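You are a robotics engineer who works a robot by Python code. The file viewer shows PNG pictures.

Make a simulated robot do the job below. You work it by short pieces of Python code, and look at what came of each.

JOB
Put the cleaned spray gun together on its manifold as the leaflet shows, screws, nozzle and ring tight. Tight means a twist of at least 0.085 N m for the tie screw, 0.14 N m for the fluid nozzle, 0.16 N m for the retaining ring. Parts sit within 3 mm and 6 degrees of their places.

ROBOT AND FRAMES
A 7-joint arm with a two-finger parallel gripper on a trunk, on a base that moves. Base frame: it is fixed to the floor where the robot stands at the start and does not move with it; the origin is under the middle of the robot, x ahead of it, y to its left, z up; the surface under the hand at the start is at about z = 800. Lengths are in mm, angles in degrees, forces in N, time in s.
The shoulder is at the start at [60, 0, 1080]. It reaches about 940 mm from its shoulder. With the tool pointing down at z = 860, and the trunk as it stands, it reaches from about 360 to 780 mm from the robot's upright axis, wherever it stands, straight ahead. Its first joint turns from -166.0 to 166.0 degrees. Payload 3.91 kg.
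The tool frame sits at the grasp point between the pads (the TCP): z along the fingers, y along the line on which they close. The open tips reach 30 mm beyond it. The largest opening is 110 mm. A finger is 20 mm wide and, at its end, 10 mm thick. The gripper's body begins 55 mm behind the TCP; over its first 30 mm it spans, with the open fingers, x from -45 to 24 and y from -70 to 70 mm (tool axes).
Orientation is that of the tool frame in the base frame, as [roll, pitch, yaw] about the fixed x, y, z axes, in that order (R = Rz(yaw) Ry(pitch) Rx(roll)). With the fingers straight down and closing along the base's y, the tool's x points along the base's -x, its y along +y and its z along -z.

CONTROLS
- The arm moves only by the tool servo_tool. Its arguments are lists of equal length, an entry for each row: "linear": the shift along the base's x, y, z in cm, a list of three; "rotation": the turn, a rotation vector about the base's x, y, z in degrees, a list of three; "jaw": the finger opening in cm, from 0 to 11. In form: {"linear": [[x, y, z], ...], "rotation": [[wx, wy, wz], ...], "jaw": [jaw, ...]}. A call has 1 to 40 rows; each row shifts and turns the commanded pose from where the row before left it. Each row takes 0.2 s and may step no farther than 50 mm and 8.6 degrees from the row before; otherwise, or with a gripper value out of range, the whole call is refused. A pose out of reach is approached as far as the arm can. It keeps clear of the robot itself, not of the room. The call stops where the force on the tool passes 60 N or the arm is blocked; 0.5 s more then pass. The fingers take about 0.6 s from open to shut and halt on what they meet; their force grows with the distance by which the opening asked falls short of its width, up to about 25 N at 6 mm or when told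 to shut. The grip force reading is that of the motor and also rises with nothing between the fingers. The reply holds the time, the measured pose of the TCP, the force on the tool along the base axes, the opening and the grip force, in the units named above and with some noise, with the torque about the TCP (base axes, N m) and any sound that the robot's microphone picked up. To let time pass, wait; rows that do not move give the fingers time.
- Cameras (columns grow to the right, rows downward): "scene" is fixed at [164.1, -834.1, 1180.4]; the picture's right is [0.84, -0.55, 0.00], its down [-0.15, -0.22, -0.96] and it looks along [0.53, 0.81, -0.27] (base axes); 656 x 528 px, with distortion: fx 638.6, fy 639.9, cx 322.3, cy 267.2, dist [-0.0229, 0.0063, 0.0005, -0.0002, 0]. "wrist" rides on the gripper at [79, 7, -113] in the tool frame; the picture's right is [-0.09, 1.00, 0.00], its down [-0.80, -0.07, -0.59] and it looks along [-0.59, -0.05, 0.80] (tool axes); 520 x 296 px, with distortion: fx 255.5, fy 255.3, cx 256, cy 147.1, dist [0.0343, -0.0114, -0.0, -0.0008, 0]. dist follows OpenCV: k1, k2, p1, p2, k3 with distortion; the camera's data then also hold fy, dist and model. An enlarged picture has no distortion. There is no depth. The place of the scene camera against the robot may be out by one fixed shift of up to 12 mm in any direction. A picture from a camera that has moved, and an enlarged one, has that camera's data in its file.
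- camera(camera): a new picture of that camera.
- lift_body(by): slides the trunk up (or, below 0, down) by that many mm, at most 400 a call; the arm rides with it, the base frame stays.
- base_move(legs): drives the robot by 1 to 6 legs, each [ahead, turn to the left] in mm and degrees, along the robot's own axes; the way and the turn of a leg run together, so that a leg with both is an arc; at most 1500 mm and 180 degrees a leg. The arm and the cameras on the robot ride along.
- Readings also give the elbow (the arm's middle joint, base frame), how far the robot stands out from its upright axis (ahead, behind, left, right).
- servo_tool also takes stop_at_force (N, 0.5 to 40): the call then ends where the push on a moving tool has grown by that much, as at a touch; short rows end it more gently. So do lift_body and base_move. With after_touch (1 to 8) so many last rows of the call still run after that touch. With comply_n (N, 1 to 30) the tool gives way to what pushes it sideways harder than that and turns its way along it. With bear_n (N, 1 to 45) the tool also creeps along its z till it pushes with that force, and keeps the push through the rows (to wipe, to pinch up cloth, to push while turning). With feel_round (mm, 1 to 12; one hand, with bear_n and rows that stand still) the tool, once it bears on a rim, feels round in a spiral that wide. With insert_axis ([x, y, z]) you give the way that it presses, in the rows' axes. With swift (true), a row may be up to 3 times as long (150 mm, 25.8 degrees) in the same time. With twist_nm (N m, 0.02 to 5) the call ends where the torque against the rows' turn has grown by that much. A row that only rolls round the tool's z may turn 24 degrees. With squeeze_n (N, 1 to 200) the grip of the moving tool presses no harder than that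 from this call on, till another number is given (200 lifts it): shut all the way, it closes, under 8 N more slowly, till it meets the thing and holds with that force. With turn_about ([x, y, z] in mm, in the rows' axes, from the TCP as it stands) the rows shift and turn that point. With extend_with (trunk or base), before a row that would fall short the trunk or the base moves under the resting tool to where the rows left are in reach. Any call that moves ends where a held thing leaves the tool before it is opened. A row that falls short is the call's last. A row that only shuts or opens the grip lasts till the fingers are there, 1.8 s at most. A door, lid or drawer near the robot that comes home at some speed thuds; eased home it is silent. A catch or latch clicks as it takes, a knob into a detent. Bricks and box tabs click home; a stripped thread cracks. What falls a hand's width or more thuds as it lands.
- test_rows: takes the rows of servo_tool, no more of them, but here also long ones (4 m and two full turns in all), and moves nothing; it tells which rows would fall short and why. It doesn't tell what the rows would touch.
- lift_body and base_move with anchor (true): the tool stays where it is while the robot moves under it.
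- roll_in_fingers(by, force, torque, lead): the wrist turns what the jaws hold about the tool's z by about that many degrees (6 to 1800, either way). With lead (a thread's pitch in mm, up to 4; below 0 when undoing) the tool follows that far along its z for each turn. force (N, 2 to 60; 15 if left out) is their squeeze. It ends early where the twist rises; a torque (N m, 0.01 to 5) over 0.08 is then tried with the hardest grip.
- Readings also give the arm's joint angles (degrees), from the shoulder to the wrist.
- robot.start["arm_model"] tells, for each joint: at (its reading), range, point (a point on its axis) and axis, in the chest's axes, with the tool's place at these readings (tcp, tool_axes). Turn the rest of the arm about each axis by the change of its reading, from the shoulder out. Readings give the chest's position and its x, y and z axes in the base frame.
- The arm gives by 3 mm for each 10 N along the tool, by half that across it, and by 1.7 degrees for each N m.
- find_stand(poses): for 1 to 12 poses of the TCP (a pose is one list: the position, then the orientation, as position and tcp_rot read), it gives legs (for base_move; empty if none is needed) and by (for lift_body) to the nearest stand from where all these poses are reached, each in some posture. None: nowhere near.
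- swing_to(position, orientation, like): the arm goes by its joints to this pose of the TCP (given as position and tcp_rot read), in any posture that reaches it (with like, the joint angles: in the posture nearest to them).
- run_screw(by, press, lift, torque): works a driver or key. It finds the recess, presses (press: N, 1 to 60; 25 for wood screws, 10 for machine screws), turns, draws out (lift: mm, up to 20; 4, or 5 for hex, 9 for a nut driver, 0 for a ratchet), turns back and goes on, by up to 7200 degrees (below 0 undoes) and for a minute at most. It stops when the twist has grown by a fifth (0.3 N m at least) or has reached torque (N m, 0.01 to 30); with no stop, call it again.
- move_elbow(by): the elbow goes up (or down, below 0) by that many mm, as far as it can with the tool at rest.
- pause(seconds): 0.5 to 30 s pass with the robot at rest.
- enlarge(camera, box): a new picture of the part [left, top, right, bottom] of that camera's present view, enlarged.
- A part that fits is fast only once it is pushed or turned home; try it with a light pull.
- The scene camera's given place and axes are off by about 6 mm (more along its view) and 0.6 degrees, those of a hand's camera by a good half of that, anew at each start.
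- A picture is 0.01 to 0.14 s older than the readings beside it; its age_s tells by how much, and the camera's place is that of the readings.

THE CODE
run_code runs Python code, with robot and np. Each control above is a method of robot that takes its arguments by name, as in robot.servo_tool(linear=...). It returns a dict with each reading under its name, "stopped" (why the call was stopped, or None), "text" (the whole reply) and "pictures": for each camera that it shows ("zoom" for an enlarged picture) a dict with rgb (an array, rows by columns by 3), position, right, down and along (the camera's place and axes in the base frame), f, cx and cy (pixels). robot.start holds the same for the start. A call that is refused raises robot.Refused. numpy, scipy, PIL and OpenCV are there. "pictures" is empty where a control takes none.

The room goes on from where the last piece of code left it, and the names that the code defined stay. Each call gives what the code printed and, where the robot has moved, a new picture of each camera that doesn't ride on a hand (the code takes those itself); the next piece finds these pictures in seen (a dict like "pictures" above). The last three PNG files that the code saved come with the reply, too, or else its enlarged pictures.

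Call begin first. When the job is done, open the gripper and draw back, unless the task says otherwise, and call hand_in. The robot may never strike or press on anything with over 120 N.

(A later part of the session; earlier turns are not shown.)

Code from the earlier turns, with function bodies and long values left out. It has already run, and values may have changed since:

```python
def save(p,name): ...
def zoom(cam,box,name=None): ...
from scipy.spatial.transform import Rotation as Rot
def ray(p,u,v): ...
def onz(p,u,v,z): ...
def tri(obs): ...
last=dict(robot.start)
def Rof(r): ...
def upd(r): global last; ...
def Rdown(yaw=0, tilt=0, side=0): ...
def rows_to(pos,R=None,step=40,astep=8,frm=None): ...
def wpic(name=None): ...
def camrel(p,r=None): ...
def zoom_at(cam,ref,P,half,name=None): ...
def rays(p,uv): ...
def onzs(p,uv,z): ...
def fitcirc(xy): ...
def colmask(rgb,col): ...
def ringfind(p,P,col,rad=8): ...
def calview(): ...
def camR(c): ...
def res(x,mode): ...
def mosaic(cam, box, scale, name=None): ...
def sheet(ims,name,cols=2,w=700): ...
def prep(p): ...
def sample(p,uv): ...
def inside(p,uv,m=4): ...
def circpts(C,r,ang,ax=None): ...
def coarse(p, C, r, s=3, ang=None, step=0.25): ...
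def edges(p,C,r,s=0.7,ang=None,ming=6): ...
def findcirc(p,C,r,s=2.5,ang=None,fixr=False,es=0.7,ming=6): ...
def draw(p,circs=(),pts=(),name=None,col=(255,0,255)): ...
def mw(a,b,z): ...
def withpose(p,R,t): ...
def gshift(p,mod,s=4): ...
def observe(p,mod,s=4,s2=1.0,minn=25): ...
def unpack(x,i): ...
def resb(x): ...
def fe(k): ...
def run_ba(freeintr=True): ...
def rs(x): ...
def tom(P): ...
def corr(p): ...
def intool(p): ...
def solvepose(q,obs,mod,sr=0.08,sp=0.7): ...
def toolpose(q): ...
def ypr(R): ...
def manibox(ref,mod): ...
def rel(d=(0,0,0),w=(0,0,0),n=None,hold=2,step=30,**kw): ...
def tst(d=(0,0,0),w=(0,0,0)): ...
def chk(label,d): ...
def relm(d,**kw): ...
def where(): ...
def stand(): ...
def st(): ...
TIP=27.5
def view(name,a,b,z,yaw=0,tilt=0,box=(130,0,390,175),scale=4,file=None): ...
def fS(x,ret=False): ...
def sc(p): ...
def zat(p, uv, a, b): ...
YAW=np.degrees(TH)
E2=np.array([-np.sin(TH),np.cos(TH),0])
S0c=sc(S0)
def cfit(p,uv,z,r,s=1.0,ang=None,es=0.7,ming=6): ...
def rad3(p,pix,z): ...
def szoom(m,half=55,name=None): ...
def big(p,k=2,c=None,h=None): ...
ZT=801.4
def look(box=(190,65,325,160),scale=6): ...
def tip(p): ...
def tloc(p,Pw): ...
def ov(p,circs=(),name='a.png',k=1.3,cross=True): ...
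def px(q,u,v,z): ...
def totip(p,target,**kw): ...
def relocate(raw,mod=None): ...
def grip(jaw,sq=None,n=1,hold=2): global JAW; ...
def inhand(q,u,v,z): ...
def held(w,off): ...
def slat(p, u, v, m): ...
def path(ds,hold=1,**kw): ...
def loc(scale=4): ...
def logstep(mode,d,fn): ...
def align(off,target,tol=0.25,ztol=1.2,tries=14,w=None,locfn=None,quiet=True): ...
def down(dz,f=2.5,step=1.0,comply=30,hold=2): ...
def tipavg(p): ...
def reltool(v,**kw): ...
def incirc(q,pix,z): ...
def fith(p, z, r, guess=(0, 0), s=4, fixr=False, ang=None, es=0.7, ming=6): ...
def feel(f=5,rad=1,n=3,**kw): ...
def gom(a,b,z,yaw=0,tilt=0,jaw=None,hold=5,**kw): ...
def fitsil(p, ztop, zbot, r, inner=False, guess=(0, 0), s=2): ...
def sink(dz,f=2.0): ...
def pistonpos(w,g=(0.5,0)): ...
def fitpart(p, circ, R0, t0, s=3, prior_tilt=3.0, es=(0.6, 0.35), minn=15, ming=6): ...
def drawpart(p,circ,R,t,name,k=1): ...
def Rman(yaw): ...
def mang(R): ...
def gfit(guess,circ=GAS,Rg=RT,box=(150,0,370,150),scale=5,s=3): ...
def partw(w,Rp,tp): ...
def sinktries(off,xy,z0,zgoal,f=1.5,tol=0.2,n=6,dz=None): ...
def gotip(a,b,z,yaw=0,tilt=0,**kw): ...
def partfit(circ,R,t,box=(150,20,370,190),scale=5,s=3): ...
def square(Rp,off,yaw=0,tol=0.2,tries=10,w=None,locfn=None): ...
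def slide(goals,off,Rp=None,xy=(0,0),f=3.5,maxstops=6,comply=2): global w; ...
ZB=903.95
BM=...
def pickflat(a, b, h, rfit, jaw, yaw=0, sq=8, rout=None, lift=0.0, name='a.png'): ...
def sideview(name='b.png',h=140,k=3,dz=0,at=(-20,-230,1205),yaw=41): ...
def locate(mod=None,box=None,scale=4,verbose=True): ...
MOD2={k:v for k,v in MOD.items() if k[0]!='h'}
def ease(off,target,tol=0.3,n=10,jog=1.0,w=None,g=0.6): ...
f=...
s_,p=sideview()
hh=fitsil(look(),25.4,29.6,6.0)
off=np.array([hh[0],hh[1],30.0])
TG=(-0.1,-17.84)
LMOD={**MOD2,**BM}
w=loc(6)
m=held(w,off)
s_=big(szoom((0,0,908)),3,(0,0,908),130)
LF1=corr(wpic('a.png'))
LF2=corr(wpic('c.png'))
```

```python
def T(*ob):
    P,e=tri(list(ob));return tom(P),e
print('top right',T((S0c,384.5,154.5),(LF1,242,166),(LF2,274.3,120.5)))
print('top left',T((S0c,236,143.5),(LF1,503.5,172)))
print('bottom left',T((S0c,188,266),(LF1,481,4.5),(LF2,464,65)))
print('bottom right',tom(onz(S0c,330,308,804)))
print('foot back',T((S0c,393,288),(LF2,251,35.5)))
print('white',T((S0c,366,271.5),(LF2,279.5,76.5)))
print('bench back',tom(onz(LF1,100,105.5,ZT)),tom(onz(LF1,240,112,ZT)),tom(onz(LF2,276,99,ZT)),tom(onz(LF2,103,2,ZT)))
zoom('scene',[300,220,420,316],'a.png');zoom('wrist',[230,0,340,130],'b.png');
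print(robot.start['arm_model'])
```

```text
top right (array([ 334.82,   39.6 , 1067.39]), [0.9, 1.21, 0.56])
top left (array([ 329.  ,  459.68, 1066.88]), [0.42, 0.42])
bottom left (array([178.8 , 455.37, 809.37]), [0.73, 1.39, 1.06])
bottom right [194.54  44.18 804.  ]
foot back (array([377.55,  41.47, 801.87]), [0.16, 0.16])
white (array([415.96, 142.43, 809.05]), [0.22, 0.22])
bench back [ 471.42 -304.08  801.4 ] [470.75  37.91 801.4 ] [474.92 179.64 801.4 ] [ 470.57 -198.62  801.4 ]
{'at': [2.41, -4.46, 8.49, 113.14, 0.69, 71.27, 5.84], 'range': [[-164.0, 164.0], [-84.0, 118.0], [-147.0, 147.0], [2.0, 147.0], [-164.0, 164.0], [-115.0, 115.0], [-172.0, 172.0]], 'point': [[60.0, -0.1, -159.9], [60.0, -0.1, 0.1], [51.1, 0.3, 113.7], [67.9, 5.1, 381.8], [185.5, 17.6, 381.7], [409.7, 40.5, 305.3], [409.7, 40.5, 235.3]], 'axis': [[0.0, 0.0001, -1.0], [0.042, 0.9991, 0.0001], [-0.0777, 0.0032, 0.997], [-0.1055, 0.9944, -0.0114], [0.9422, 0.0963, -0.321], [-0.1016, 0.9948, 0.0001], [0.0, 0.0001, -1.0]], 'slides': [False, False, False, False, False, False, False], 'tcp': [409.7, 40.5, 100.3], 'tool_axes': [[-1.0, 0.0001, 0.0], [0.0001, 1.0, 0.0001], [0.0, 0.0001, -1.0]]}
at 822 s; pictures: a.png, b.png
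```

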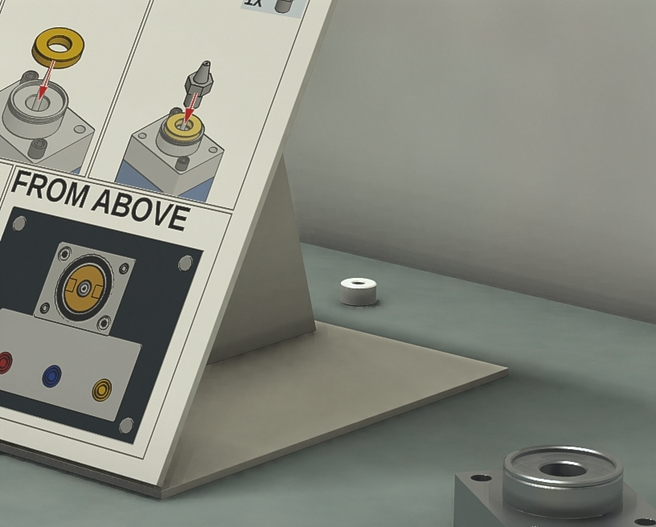

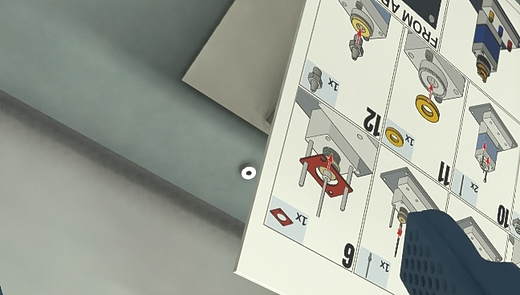

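```python
AM=robot.start['arm_model']
def fk(j=None,r=None):
    r=r or last;j=np.array(j if j is not None else r['joint angles'])
    Rr=Rot.identity();t=np.zeros(3);pts=[]
    for i in range(7):
        p0=np.array(AM['point'][i]);pts.append(Rr.apply(p0)+t)
        Ri=Rot.from_rotvec(np.array(AM['axis'][i])/np.linalg.norm(AM['axis'][i])*(j[i]-AM['at'][i]),degrees=True)
        t=t+Rr.apply(p0-Ri.apply(p0));Rr=Rr*Ri
    pts.append(Rr.apply(AM['tcp'])+t)
    A=np.array(r['chest axes']).T
    return tom(np.array(r['chest position'])+np.array(pts)@A.T)
def leafdist(P):
    # distance to the leaflet's panel
    o=np.array([191,40,804.]);u=np.array([143,0,263.]);L=np.linalg.norm(u);u/=L
    d=np.atleast_2d(P)-o;s=np.clip(d@u,0,L);b=np.clip(d[:,1],0,420)
    return np.linalg.norm(d-s[:,None]*u-b[:,None]*np.array([0,1.,0]),axis=1)
def clear():
    p=fk();seg=lambda a,b: a+np.linspace(0,1,30)[:,None]*(b-a)
    P=np.array(last['position']);R=Rof(last['tcp_rot'])
    box=np.array([(x,y,z) for x in(-45,24) for y in(-70,0,70) for z in(-55,-85,-125)]+[(x,y,z) for x in(55,105) for y in(-20,32) for z in(-90,-140)])
    B=tom(P+R.apply(box))
    print('fore axis %.0f wrist axis %.0f hand %.0f | hand max a %.0f max b %.0f min z %.0f'%(leafdist(seg(p[4],p[5])).min(),leafdist(seg(p[5],p[7])).min(),leafdist(B).min(),B[:,0].max(),B[:,1].max(),B[:,2].min()),'wrist',p[5],'elbow',p[3],last['joint angles'])
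print(fk()[-1],tom(last['position']))
gom(150,-170,1150,0,0,jaw=2.8);a,b,h=stand();r=upd(robot.base_move(legs=[[-405-a,-h]]));print(stand(),r['stopped'])
gom(250,-200,1100,-60,-10);gom(330,-170,1020,-115,-35);clear();gom(370,-130,930,-115,-55);clear();st()
LF3=corr(wpic('a.png'))
```

```text
[ 258.97  -40.19 1188.8 ] [ 260.05  -40.77 1188.6 ]
(np.float64(-404.8535424682068), np.float64(-170.75014918348074), np.float64(0.15854095400165136)) None
fore axis 341 wrist axis 210 hand 189 | hand max a 390 max b -128 min z 1039 wrist [ 281.04 -273.57 1189.15] elbow [ -43.77 -239.65 1320.6 ] [13.7, 48.8, 8.0, 69.7, 33.3, 55.7, 88.6]
fore axis 325 wrist axis 195 hand 171 | hand max a 418 max b -131 min z 923 wrist [ 296.57 -283.95 1047.96] elbow [  -7.53 -292.47 1225.1 ] [22.1, 65.4, 23.8, 65.5, 45.4, 48.5, 70.6]
t 834.2 m [ 367.09 -131.8   928.8 ] ypr [-114.84  -55.     -0.1 ] F [0.1, -0.5, 0.3] [0.22, 0.14, -0.17] T [0.01, 0.0, 0.0] w 28.3 g 0.1
at 834 s; pictures: scene, a.png
```

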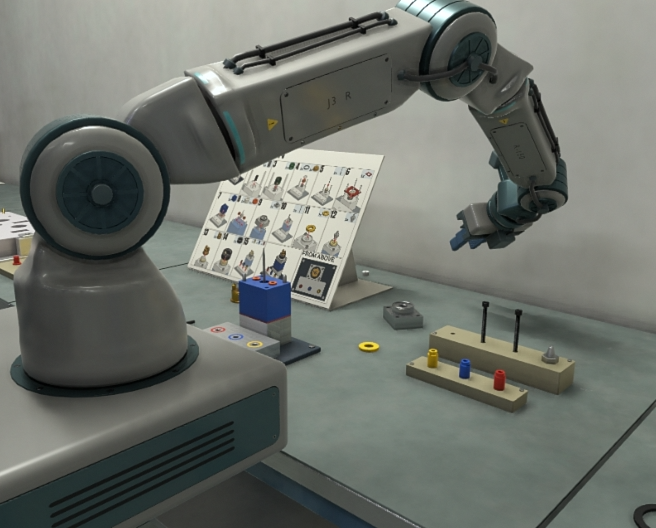

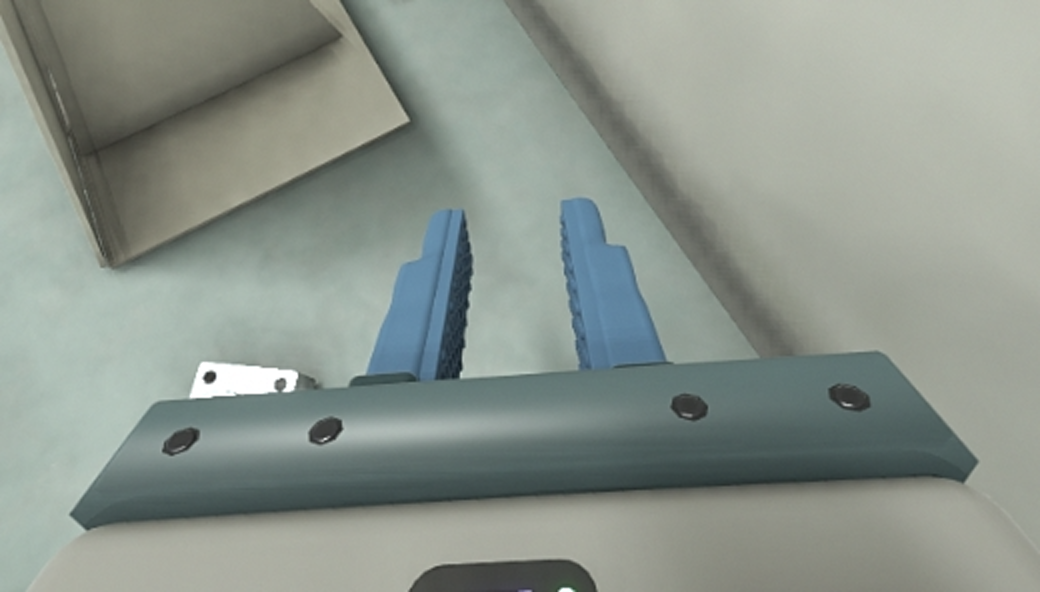

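```python
print('rib',tom(onz(LF3,48.5,75,804)),tom(onz(LF3,171.5,18.5,804)),'foot',tom(onz(LF3,204.5,60.5,803)),tom(onz(LF3,55,134,803)),'edge',tom(onz(LF3,252,0,ZT)),tom(onz(LF3,380,177,ZT)))
Wm=np.array([416,142.4,808.])
def margins(psi,th):
    R=Rdown(YAW+psi-180,-th);P=mw(*Wm)-R.apply([0,0,TIP])
    rail=np.array([(x,y,z) for x in(-24,24) for y in(-70,70) for z in(-55,-85)]);bul=np.array([(x,y,z) for x in(-45,24) for y in(-55,55) for z in(-75,-125)])
    B=tom(P+R.apply(np.r_[rail,bul]));wr=tom(P+R.apply([0,0,-205]));sh=np.array([-345,-165,1080.]);d=wr-sh;L=np.linalg.norm(d)
    x=(L*L+382**2-353**2)/(2*L);u=d/L;up=np.array([0,0,1.])-u*u[2];up/=np.linalg.norm(up);el=sh+u*x+up*np.sqrt(max(0,382**2-x*x))
    seg=lambda a,b: a+np.linspace(0,1,30)[:,None]*(b-a)
    print(psi,th,'max a %.0f max b %.0f min z %.0f hand-leaf %.0f fore %.0f wristaxis %.0f reach %.0f'%(B[:,0].max(),B[:,1].max(),B[:,2].min(),leafdist(B).min(),leafdist(seg(el,wr)).min(),leafdist(seg(wr,Wm)).min(),L),wr)
for psi in(55,60,65,70):
    for th in(50,55,60): margins(psi,th)
```

```text
rib [198.63 119.84 804.  ] [364.83 121.27 804.  ] foot [375.4   40.38 803.  ] [186.24  37.41 803.  ] edge [469.58  94.97 801.4 ] [ 470.1  -176.24  801.4 ]
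55 50 max a 446 max b 143 min z 839 hand-leaf 49 fore 50 wristaxis 56 reach 689 [313.84  -3.5  957.45]
55 55 max a 442 max b 138 min z 830 hand-leaf 49 fore 59 wristaxis 64 reach 683 [306.76 -13.61 941.36]
55 60 max a 439 max b 134 min z 820 hand-leaf 49 fore 68 wristaxis 71 reach 679 [300.51 -22.54 924.25]
60 50 max a 453 max b 136 min z 839 hand-leaf 54 fore 60 wristaxis 69 reach 700 [326.95 -11.84 957.45]
60 55 max a 450 max b 131 min z 830 hand-leaf 54 fore 70 wristaxis 78 reach 695 [320.77 -22.54 941.36]
60 60 max a 447 max b 126 min z 820 hand-leaf 55 fore 80 wristaxis 86 reach 691 [315.32 -31.98 924.25]
65 50 max a 459 max b 129 min z 839 hand-leaf 59 fore 69 wristaxis 83 reach 712 [340.73 -19.02 957.45]
65 55 max a 457 max b 123 min z 830 hand-leaf 60 fore 80 wristaxis 92 reach 707 [335.51 -30.21 941.36]
65 60 max a 454 max b 118 min z 820 hand-leaf 61 fore 89 wristaxis 100 reach 705 [330.91 -40.09 924.25]
70 50 max a 465 max b 121 min z 839 hand-leaf 64 fore 77 wristaxis 96 reach 724 [355.08 -24.96 957.45]
70 55 max a 463 max b 116 min z 830 hand-leaf 66 fore 88 wristaxis 105 reach 721 [350.86 -36.57 941.36]
70 60 max a 461 max b 110 min z 820 hand-leaf 68 fore 98 wristaxis 113 reach 719 [347.13 -46.81 924.25]
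at 834 s; pictures: none, as the robot has not moved
```

```python
q=intool(LF3);print([onz(q,u/2,v/2,-55) for u,v in[(152,402),(882,351)]],[onz(q,u/2,v/2,-73) for u,v in[(70,512),(976,462)]])
zp=sc(zoom('scene',[300,220,420,316]))
def onb(p,u,v,b):
    o,d=ray(p,u,v);return tom(o+d*((mw(0,b,0)-o)@E2)/(d@E2))
print('rib edge',onb(zp,315,331,120),onb(zp,283,155,120))
PSI,THT=73,58;hd=np.array([np.cos(np.radians(PSI)),np.sin(np.radians(PSI)),0])
def handbox(P,R):
    B=tom(P+R.apply([(x,y,z) for x in(-22,22) for y in(-60,60) for z in(-55,-75)]+[(x,y,z) for x in(-45,24) for y in(-56,56) for z in(-85,-125)]))
    return 'max a %.0f max b %.0f min z %.0f'%(B[:,0].max(),B[:,1].max(),B[:,2].min()),B[B[:,1].argmax()]
R=Rdown(YAW+PSI-180,-THT);TG=np.array([416,142.4,810.8])+7*hd;print(handbox(mw(*TG)-R.apply([0,0,TIP]),R))
gotip(*(TG-170*hd+[0,0,40]),PSI-180,-THT,jaw=2.6,step=20);clear();st()
gotip(*(TG-90*hd+[0,0,25]),PSI-180,-THT,step=10,stop_at_force=4);clear();st();wpic('a.png');zoom('scene',[320,170,520,330],'b.png');
```

```text
[array([ 19.45, -58.94, -55.  ]), array([ 19.52,  58.03, -55.  ])] [array([ 17.34, -61.09, -73.  ]), array([ 16.66,  60.18, -73.  ])]
rib edge [361.49 120.   805.29] [341.38 120.   876.88]
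('max a 458 max b 111 min z 832', array([343.62, 110.88, 873.18]))
fore axis 244 wrist axis 144 hand 93 | hand max a 421 max b -47 min z 856 wrist [ 312.79 -202.61  973.5 ] elbow [  20.45 -253.93 1162.79] [15.3, 75.2, 26.7, 59.3, 45.3, 48.0, 65.5]
t 837.0 m [364.66 -35.26 865.2 ] ypr [-106.94  -58.3     0.2 ] F [-0.1, -0.2, -0.8] [-0.12, 0.22, -0.04] T [0.04, 0.0, 0.0] w 25.8 g 0.1 
fore axis 175 wrist axis 127 hand 56 | hand max a 440 max b 26 min z 842 wrist [ 332.05 -128.44  959.95] elbow [  32.67 -199.71 1130.88] [6.8, 80.0, 25.9, 49.8, 45.4, 46.3, 70.8]
t 841.3 m [382.78  38.44 851.2 ] ypr [-106.94  -58.3     0.2 ] F [0.1, 0.5, 0.4] [-0.01, -0.34, 0.29] T [0.03, 0.03, 0.0] w 25.8 g 0.1
at 841 s; pictures: scene, a.png, b.png
```

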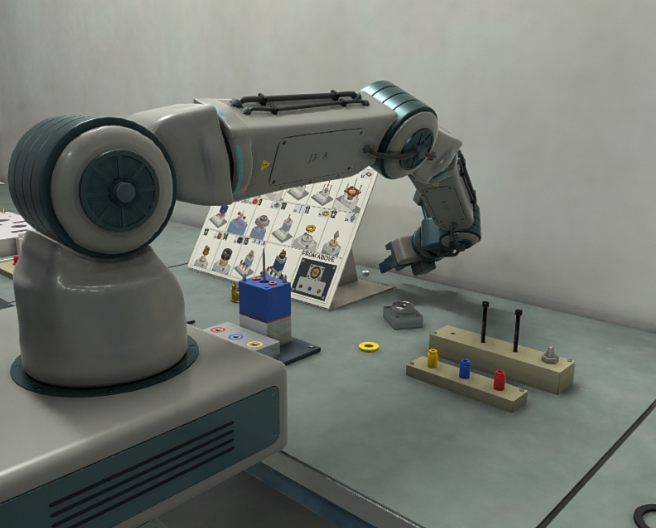

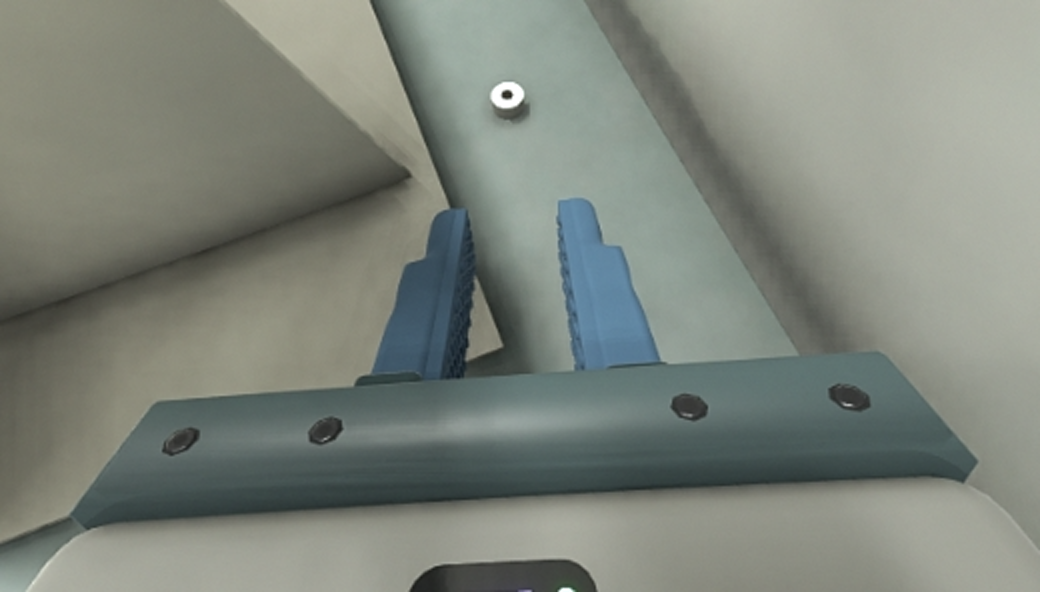

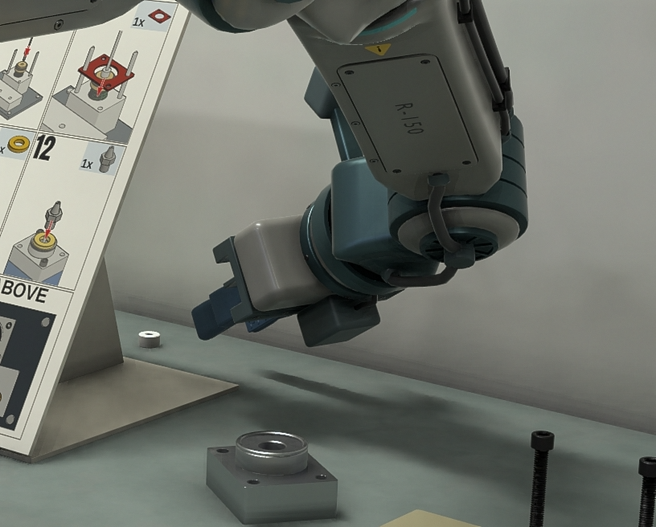

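```python
r=upd(robot.base_move(legs=[[20,0]],anchor=True));print(stand(),r['stopped']);upd(robot.pause(seconds=0.5));clear()
def findwhite(g):
    p=look((200,20,320,140),6);o=findcirc(p,mw(g[0],g[1],809.4),6.7,4);i=findcirc(p,o['C'],2.7,0.5)
    print('white',tom(o['C']),round(o['r'],2),o['n'],None if i is None else (tom(i['C']),round(i['r'],2)),'tip',tip(p),tipavg(p));return p,tom(o['C'])
p,C=findwhite((416,142.4))
relm(np.array([C[0],C[1],810.8])+7*hd-45*hd+[0,0,18]-tip(p),step=6,hold=4,stop_at_force=4);clear();st()
p,C=findwhite(C);ov(p,[(*C,7)],'a.png');zoom('scene',[300,150,500,320],'b.png');wpic('c.png');
```

```text
(np.float64(-384.35451674454015), np.float64(-166.90958355060144), np.float64(0.15854095400165136)) None
fore axis 173 wrist axis 127 hand 56 | hand max a 441 max b 27 min z 844 wrist [ 334.09 -125.39  960.66] elbow [  50.18 -210.83 1150.45] [8.8, 76.9, 27.5, 58.0, 46.7, 42.6, 67.5]
white [414.28 140.85 809.4 ] 6.96 60 (array([414.28, 140.86, 809.4 ]), np.float64(2.55)) tip [391.36  62.69 838.02] [391.28  61.98 838.11]
fore axis 139 wrist axis 119 hand 46 | hand max a 452 max b 69 min z 834 wrist [345.04 -84.76 951.25] elbow [  54.81 -177.35 1127.66] [3.6, 80.3, 26.5, 50.9, 46.4, 42.5, 71.1]
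t 845.8 m [394.86  80.68 842.7 ] ypr [-107.24  -57.9    -0.2 ] F [-0.4, 1.2, -0.1] [-0.04, 0.24, -0.35] T [-0.03, 0.0, 0.03] w 25.8 g 0.0 
white [413.32 140.99 809.4 ] 6.97 60 (array([413.33, 140.99, 809.4 ]), np.float64(2.57)) tip [401.14 103.29 829.  ] [401.33 103.17 828.67]
at 846 s; pictures: scene, a.png, b.png, c.png
```

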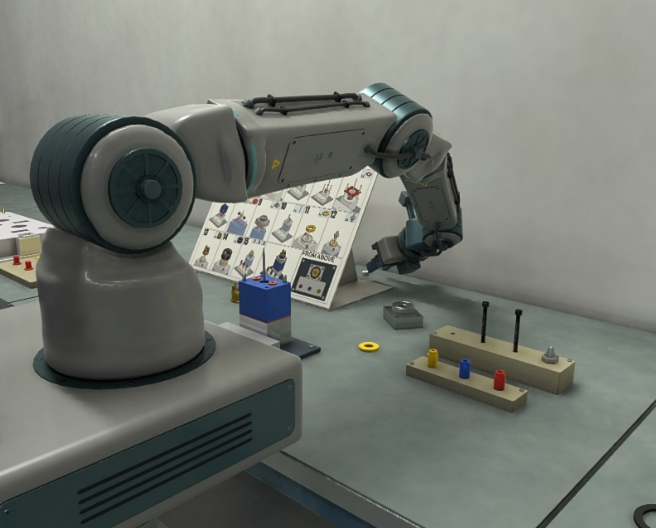

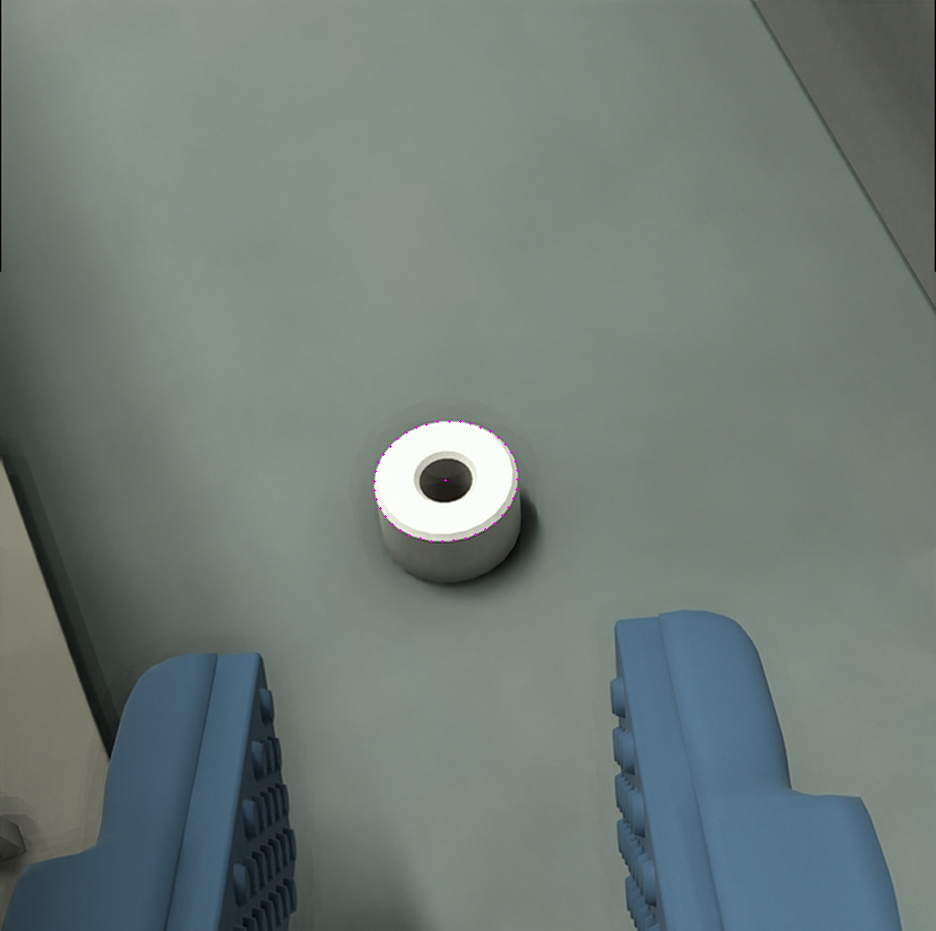

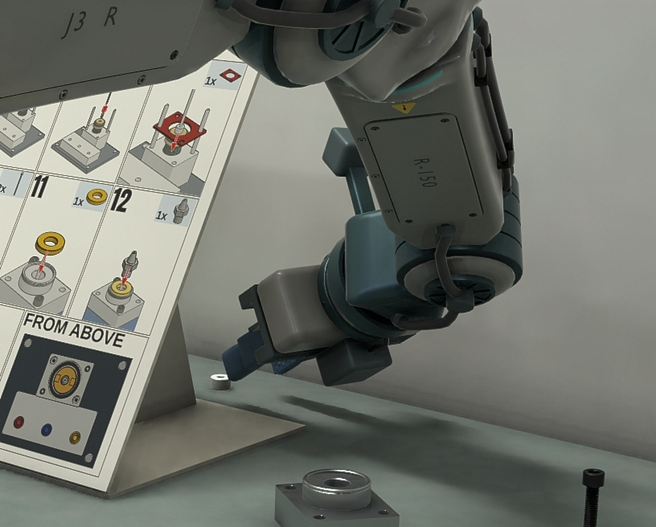

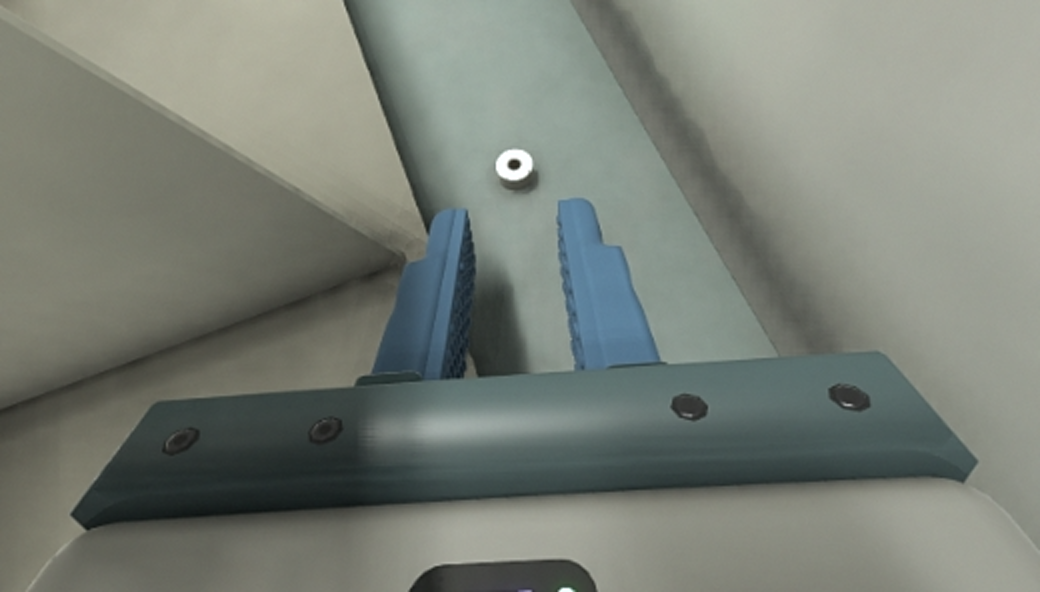

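```python
goal=lambda C,dz: np.array([C[0],C[1],810.8+dz])+7*hd
relm(goal(C,12)-tip(p),step=4,hold=4,stop_at_force=3);clear();st()
p,C=findwhite(C);print(goal(C,4)-tip(p))
relm(goal(C,4)-tip(p),step=2,hold=3,stop_at_force=3)
p,C=findwhite(C);print(goal(C,4)-tip(p))
down(8,f=2.5,step=0.5,comply=None);upd(robot.pause(seconds=0.5));st();p,C=findwhite(C);print(goal(C,0)-tip(p));ov(p,[(*C,7)],'a.png');zoom('scene',[320,215,430,303],'b.png');
```

```text
fore axis 101 wrist axis 110 hand 53 | hand max a 467 max b 114 min z 827 wrist [360.2  -39.72 944.87] elbow [  54.33 -133.55 1091.77] [-3.2, 85.6, 24.2, 38.2, 45.1, 44.8, 78.1]
t 849.2 m [410.3 125.7 836.4] ypr [-107.24  -57.9    -0.2 ] F [0.4, -0.1, -0.3] [-0.29, 0.02, -0.03] T [0.02, 0.01, 0.0] w 25.8 g 0.0 
white [415.71 142.28 809.4 ] 6.99 35 (array([415.72, 142.31, 809.4 ]), np.float64(2.56)) tip [418.75 149.98 822.76] [418.17 149.27 822.41]
[-0.99 -1.01 -7.96]
white [414.64 141.8  809.4 ] 6.69 38 (array([414.8, 141.5, 809.4]), np.float64(2.57)) tip [417.88 148.16 815.33] [417.76 147.59 815.03]
[-1.19  0.34 -0.53]
STOPPED stopped in row 13: the force on the tool changed by as much as was asked; the commanded po
t 854.7 m [410.4  125.68 823.5 ] ypr [-107.24  -57.9    -0.2 ] F [-0.8, 0.9, 0.6] [-0.19, 0.18, 0.58] T [0.04, 0.0, 0.0] w 25.8 g 0.1 
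white [414.44 141.55 809.4 ] 6.93 54 (array([414.46, 141.55, 809.4 ]), np.float64(2.56)) tip [417.51 148.66 809.92] [417.39 148.4  809.54]
[-1.02 -0.42  0.88]
at 855 s; pictures: scene, a.png, b.png
```

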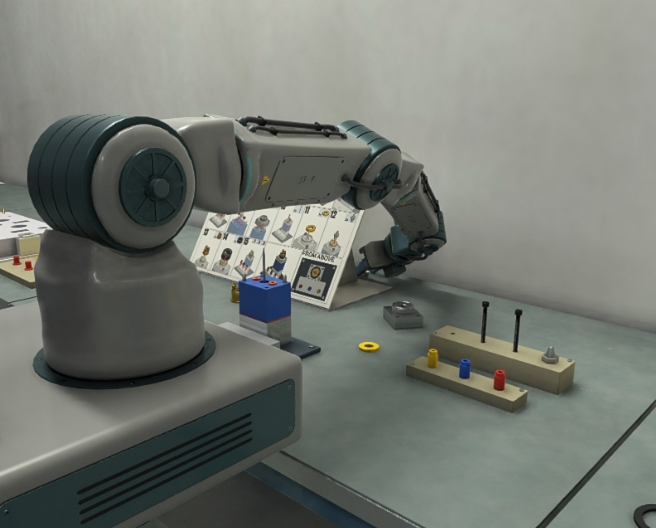

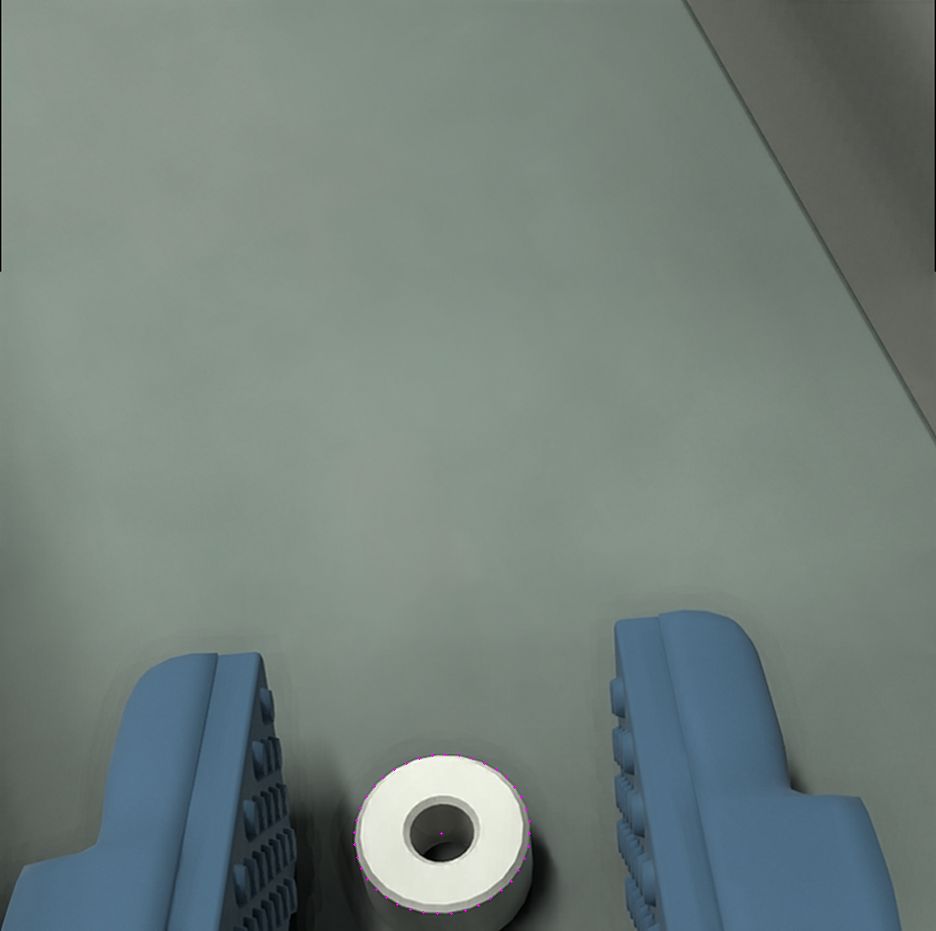

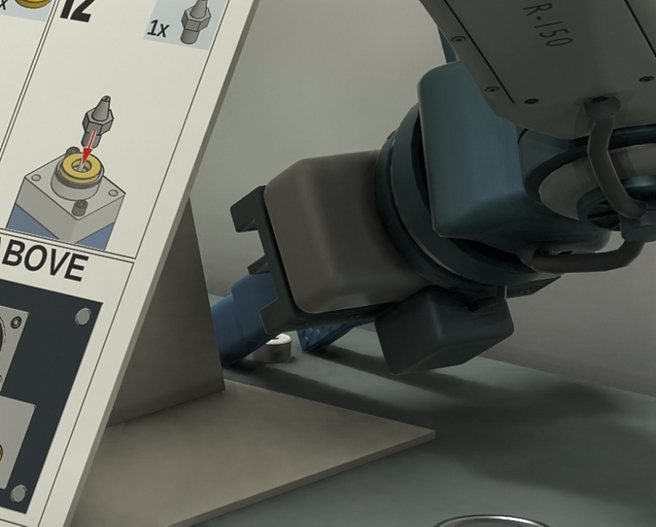

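```python
upd(robot.lift_body(by=0.9));upd(robot.pause(seconds=0.5));grip(0,10,hold=6);st()
relm((0,0,10),step=2.5,hold=3,stop_at_force=4);st()
p=look((200,80,320,170),6);ov(p,[],'a.png');zt=tipavg(p)[2];print(zt)
relm(-60*hd+[0,0,6],step=6,hold=3,stop_at_force=4);clear();st();zoom('scene',[320,215,430,303],'b.png');
```

```text
t 858.1 m [411.03 125.32 824.7 ] ypr [-107.24  -57.9    -0.3 ] F [-0.1, 0.0, -0.6] [0.03, 0.08, 0.3] T [0.01, -0.02, -0.01] w 13.5 g 8.7 
t 859.7 m [410.05 125.97 835.8 ] ypr [-107.24  -57.8    -0.2 ] F [0.2, -0.2, 0.3] [0.54, 0.14, 0.22] T [-0.03, 0.01, -0.01] w 13.5 g 8.6 
820.3861953322673
fore axis 150 wrist axis 124 hand 55 | hand max a 450 max b 56 min z 831 wrist [343.41 -96.93 949.48] elbow [  54.39 -185.9  1129.68] [4.9, 80.0, 26.6, 52.1, 46.4, 42.8, 70.0]
t 862.9 m [393.01  67.65 840.3 ] ypr [-107.24  -58.     -0.2 ] F [0.0, 0.3, 0.1] [0.01, -0.3, -0.31] T [0.0, 0.03, 0.05] w 13.5 g 8.8
at 863 s; pictures: scene, a.png, b.png
```

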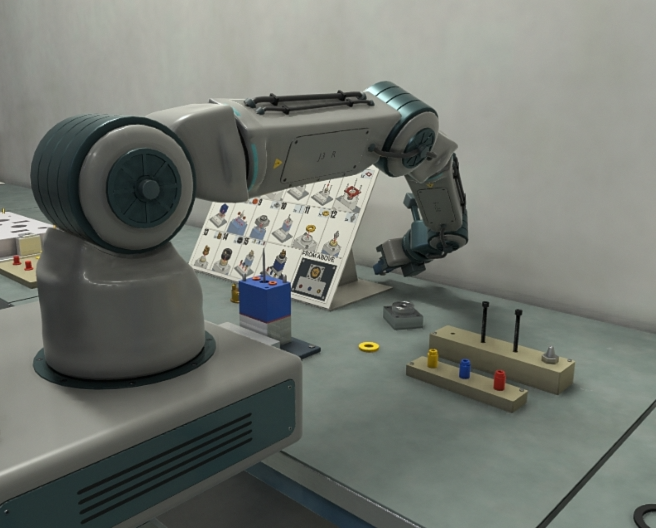

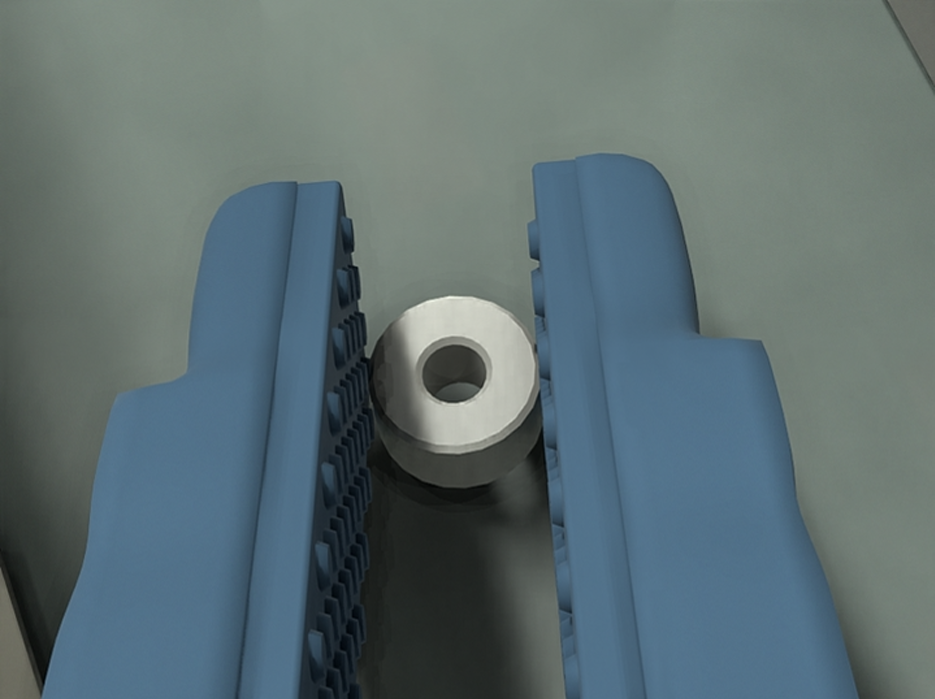

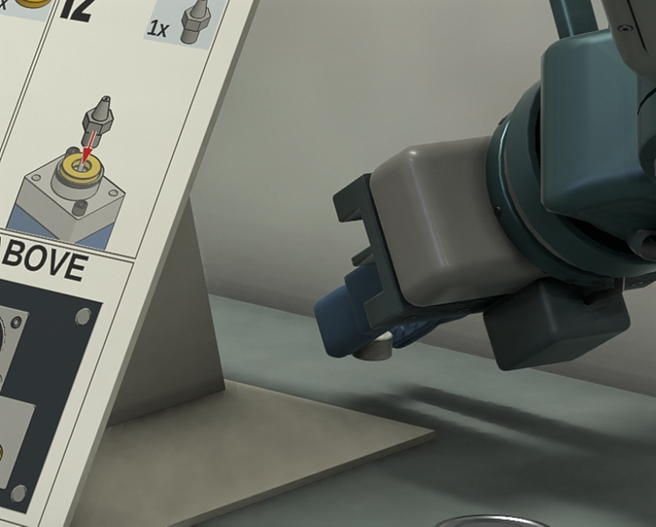

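```python
p=look((200,80,320,170),6);t_=tipavg(p)
relm(np.array([340,-85,832])-t_,step=15,hold=4,stop_at_force=5);clear();st()
p=look((200,80,320,170),6);t_=tipavg(p);relm((0,0,815-t_[2]),step=3,hold=2,stop_at_force=3)
down(8,f=2,step=0.5,comply=None);upd(robot.pause(seconds=0.5));st();p=look((200,80,320,170),6);print(tipavg(p))
grip(2.6,hold=4);p=look((200,80,320,170),6);t_=tip(p);o=findcirc(p,mw(*(t_[:2]-7.5*hd[:2]),809.4),2.56,3);C=tom(o['C']);print(C,o['r'],o['n']);ov(p,[(*C,7)],'a.png')
relm((0,0,25),step=5);relm((0,-30,120),hold=3);clear()
```

```text
fore axis 313 wrist axis 181 hand 159 | hand max a 389 max b -119 min z 838 wrist [ 282.34 -272.99  954.18] elbow [  17.91 -312.88 1183.12] [25.2, 71.9, 27.4, 72.7, 46.2, 47.0, 55.7]
t 871.3 m [ 331.6  -106.86  847.3 ] ypr [-107.24  -57.8    -0.3 ] F [-0.5, -0.3, -0.1] [0.13, -0.06, -0.12] T [0.02, -0.01, 0.0] w 13.5 g 8.8 
STOPPED stopped in row 11: the force on the tool changed by as much as was asked; the commanded po
t 876.4 m [ 333.08 -107.12  825.  ] ypr [-107.24  -57.9    -0.1 ] F [0.4, -1.0, 0.2] [-0.19, -0.33, 0.33] T [0.02, 0.03, 0.0] w 13.5 g 8.6 
[340.13 -83.63 811.24]
[338.23 -89.99 809.4 ] 2.589802223227897 60
fore axis 347 wrist axis 184 hand 196 | hand max a 390 max b -151 min z 961 wrist [ 283.71 -303.73 1077.96] elbow [ -14.13 -313.14 1265.43] [27.4, 58.7, 26.2, 75.4, 45.5, 54.6, 64.2]
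at 881 s; pictures: scene, a.png
```

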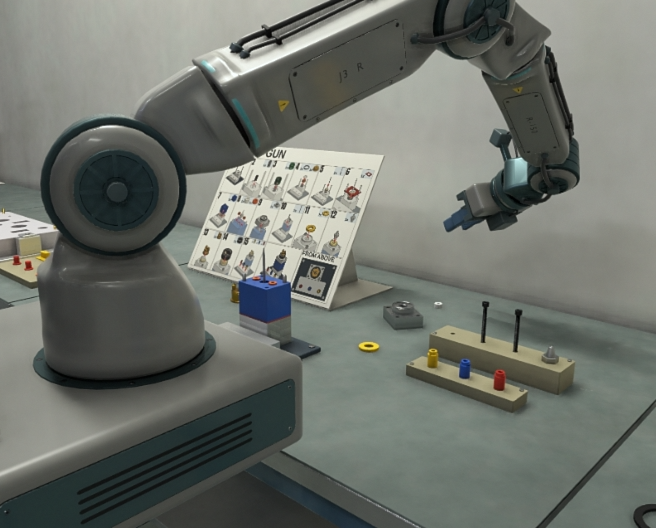

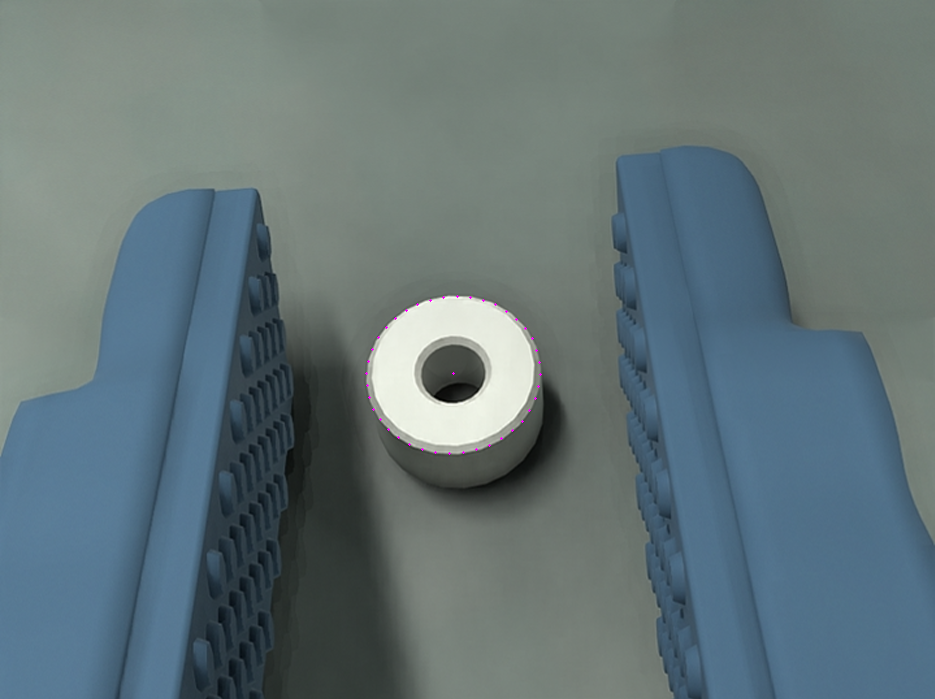

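```python
gom(300,-190,1030,-100,-20);gom(300,-190,1030,-50,0);gom(310,-170,1000,0,0);clear()
gom(338,-90,940,0,0,jaw=2.6);clear()
p,f=pickflat(338.2,-90,8,2.58,2.6)
for i in range(4):
    if abs(f[1])<0.4 and abs(f[0])<1.5: break
    reltool([f[0]*.7,f[1]*.7,-2],hold=2);sink(5,2.5);upd(robot.pause(seconds=0.5));p=look();f=fith(p,TIP-8,2.58,s=4);print(f,last['mean force'])
```

```text
fore axis 250 wrist axis 207 hand 142 | hand max a 357 max b -100 min z 1054 wrist [ 311.88 -167.49 1204.36] elbow [ -18.55 -208.97 1318.44] [9.3, 49.1, 17.7, 67.9, -14.6, 65.2, 8.7]
fore axis 150 wrist axis 130 hand 60 | hand max a 381 max b -19 min z 993 wrist [ 335.06  -89.34 1142.65] elbow [  14.53 -164.32 1267.44] [0.8, 58.0, 16.1, 60.6, -15.6, 63.1, 15.0]
821.4022280380567 [-0.27 -2.08 39.5   2.57 60.    0.02]
814.9659538880767 [-1.2   0.61 33.07  2.59 60.    0.02]
STOPPED the force on the tool changed by as much as was asked; the commanded pose is now
[338.25 -91.25 801.91] [-0.44  0.61 19.5   2.56 60.    0.04]
t 897.5 m [338.02 -90.72 829.3 ] ypr [-0.14 -0.    0.  ] F [-0.4, 1.2, 0.2] [0.15, 0.43, 0.55] T [0.01, -0.01, 0.02] w 26.6 g 0.3 
STOPPED the force on the tool changed by as much as was asked; the commanded pose is now
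[-0.27  0.45 19.5   2.56 57.    0.03] [0.15, 0.14, 0.58]
STOPPED the force on the tool changed by as much as was asked; the commanded pose is now
[-0.73 -0.48 19.5   2.55 60.    0.03] [-0.1, -0.34, 0.27]
STOPPED the force on the tool changed by as much as was asked; the commanded pose is now
[ 0.18  0.02 19.5   2.55 58.    0.03] [-0.11, 0.08, 0.08]
at 904 s; pictures: scene, a.png
```

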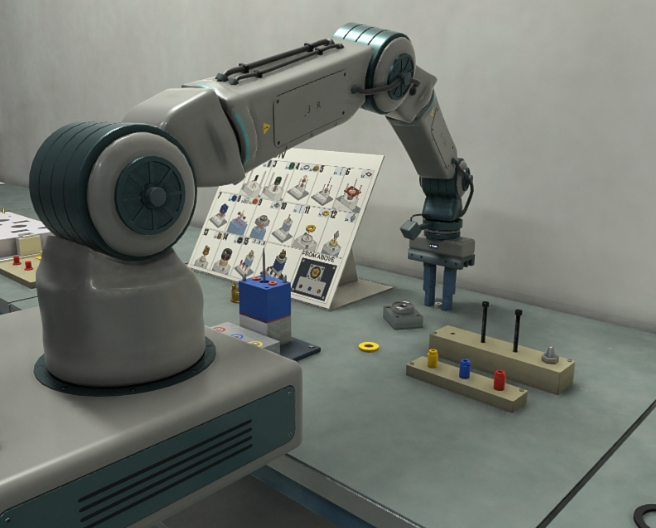

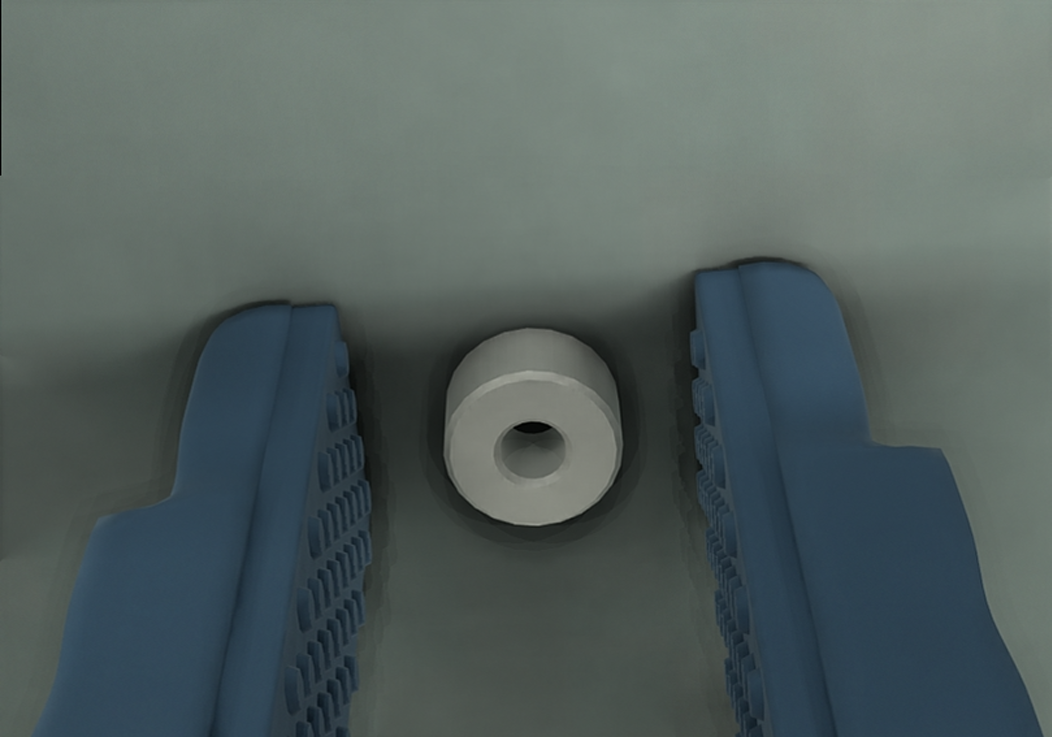

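```python
upd(robot.lift_body(by=3.5));upd(robot.pause(seconds=0.5));grip(0,9,hold=6);st()
relm((0,0,15),step=4,hold=3);p=look();print(fith(p,TIP-4.5,2.56,s=3));
gom(320,-150,920);gom(150,-200,1050)
r=upd(robot.base_move(legs=[[-75,0]]));print(stand(),r['stopped']);upd(robot.lift_body(by=15))
s_,p=sideview();st();q=ov(look(),[])
```

```text
t 908.0 m [338.5 -89.6 833.4] ypr [-0.14 -0.   -0.1 ] F [0.2, 0.4, 0.2] [0.03, -0.02, 0.41] T [-0.02, 0.0, -0.02] w 12.9 g 7.6 
[ 0.67  0.15 23.    2.55 36.    0.06]
(np.float64(-461.7754011393161), np.float64(-171.14002791623685), np.float64(0.15854095400165136)) None
t 918.2 m [ -18.73 -231.92 1209.  ] ypr [41.06 -0.4   0.2 ] F [0.1, -0.5, -0.2] [-0.11, -0.23, 0.13] T [0.0, 0.0, 0.01] w 12.9 g 7.7
at 918 s; pictures: scene, b.png, a.png
```

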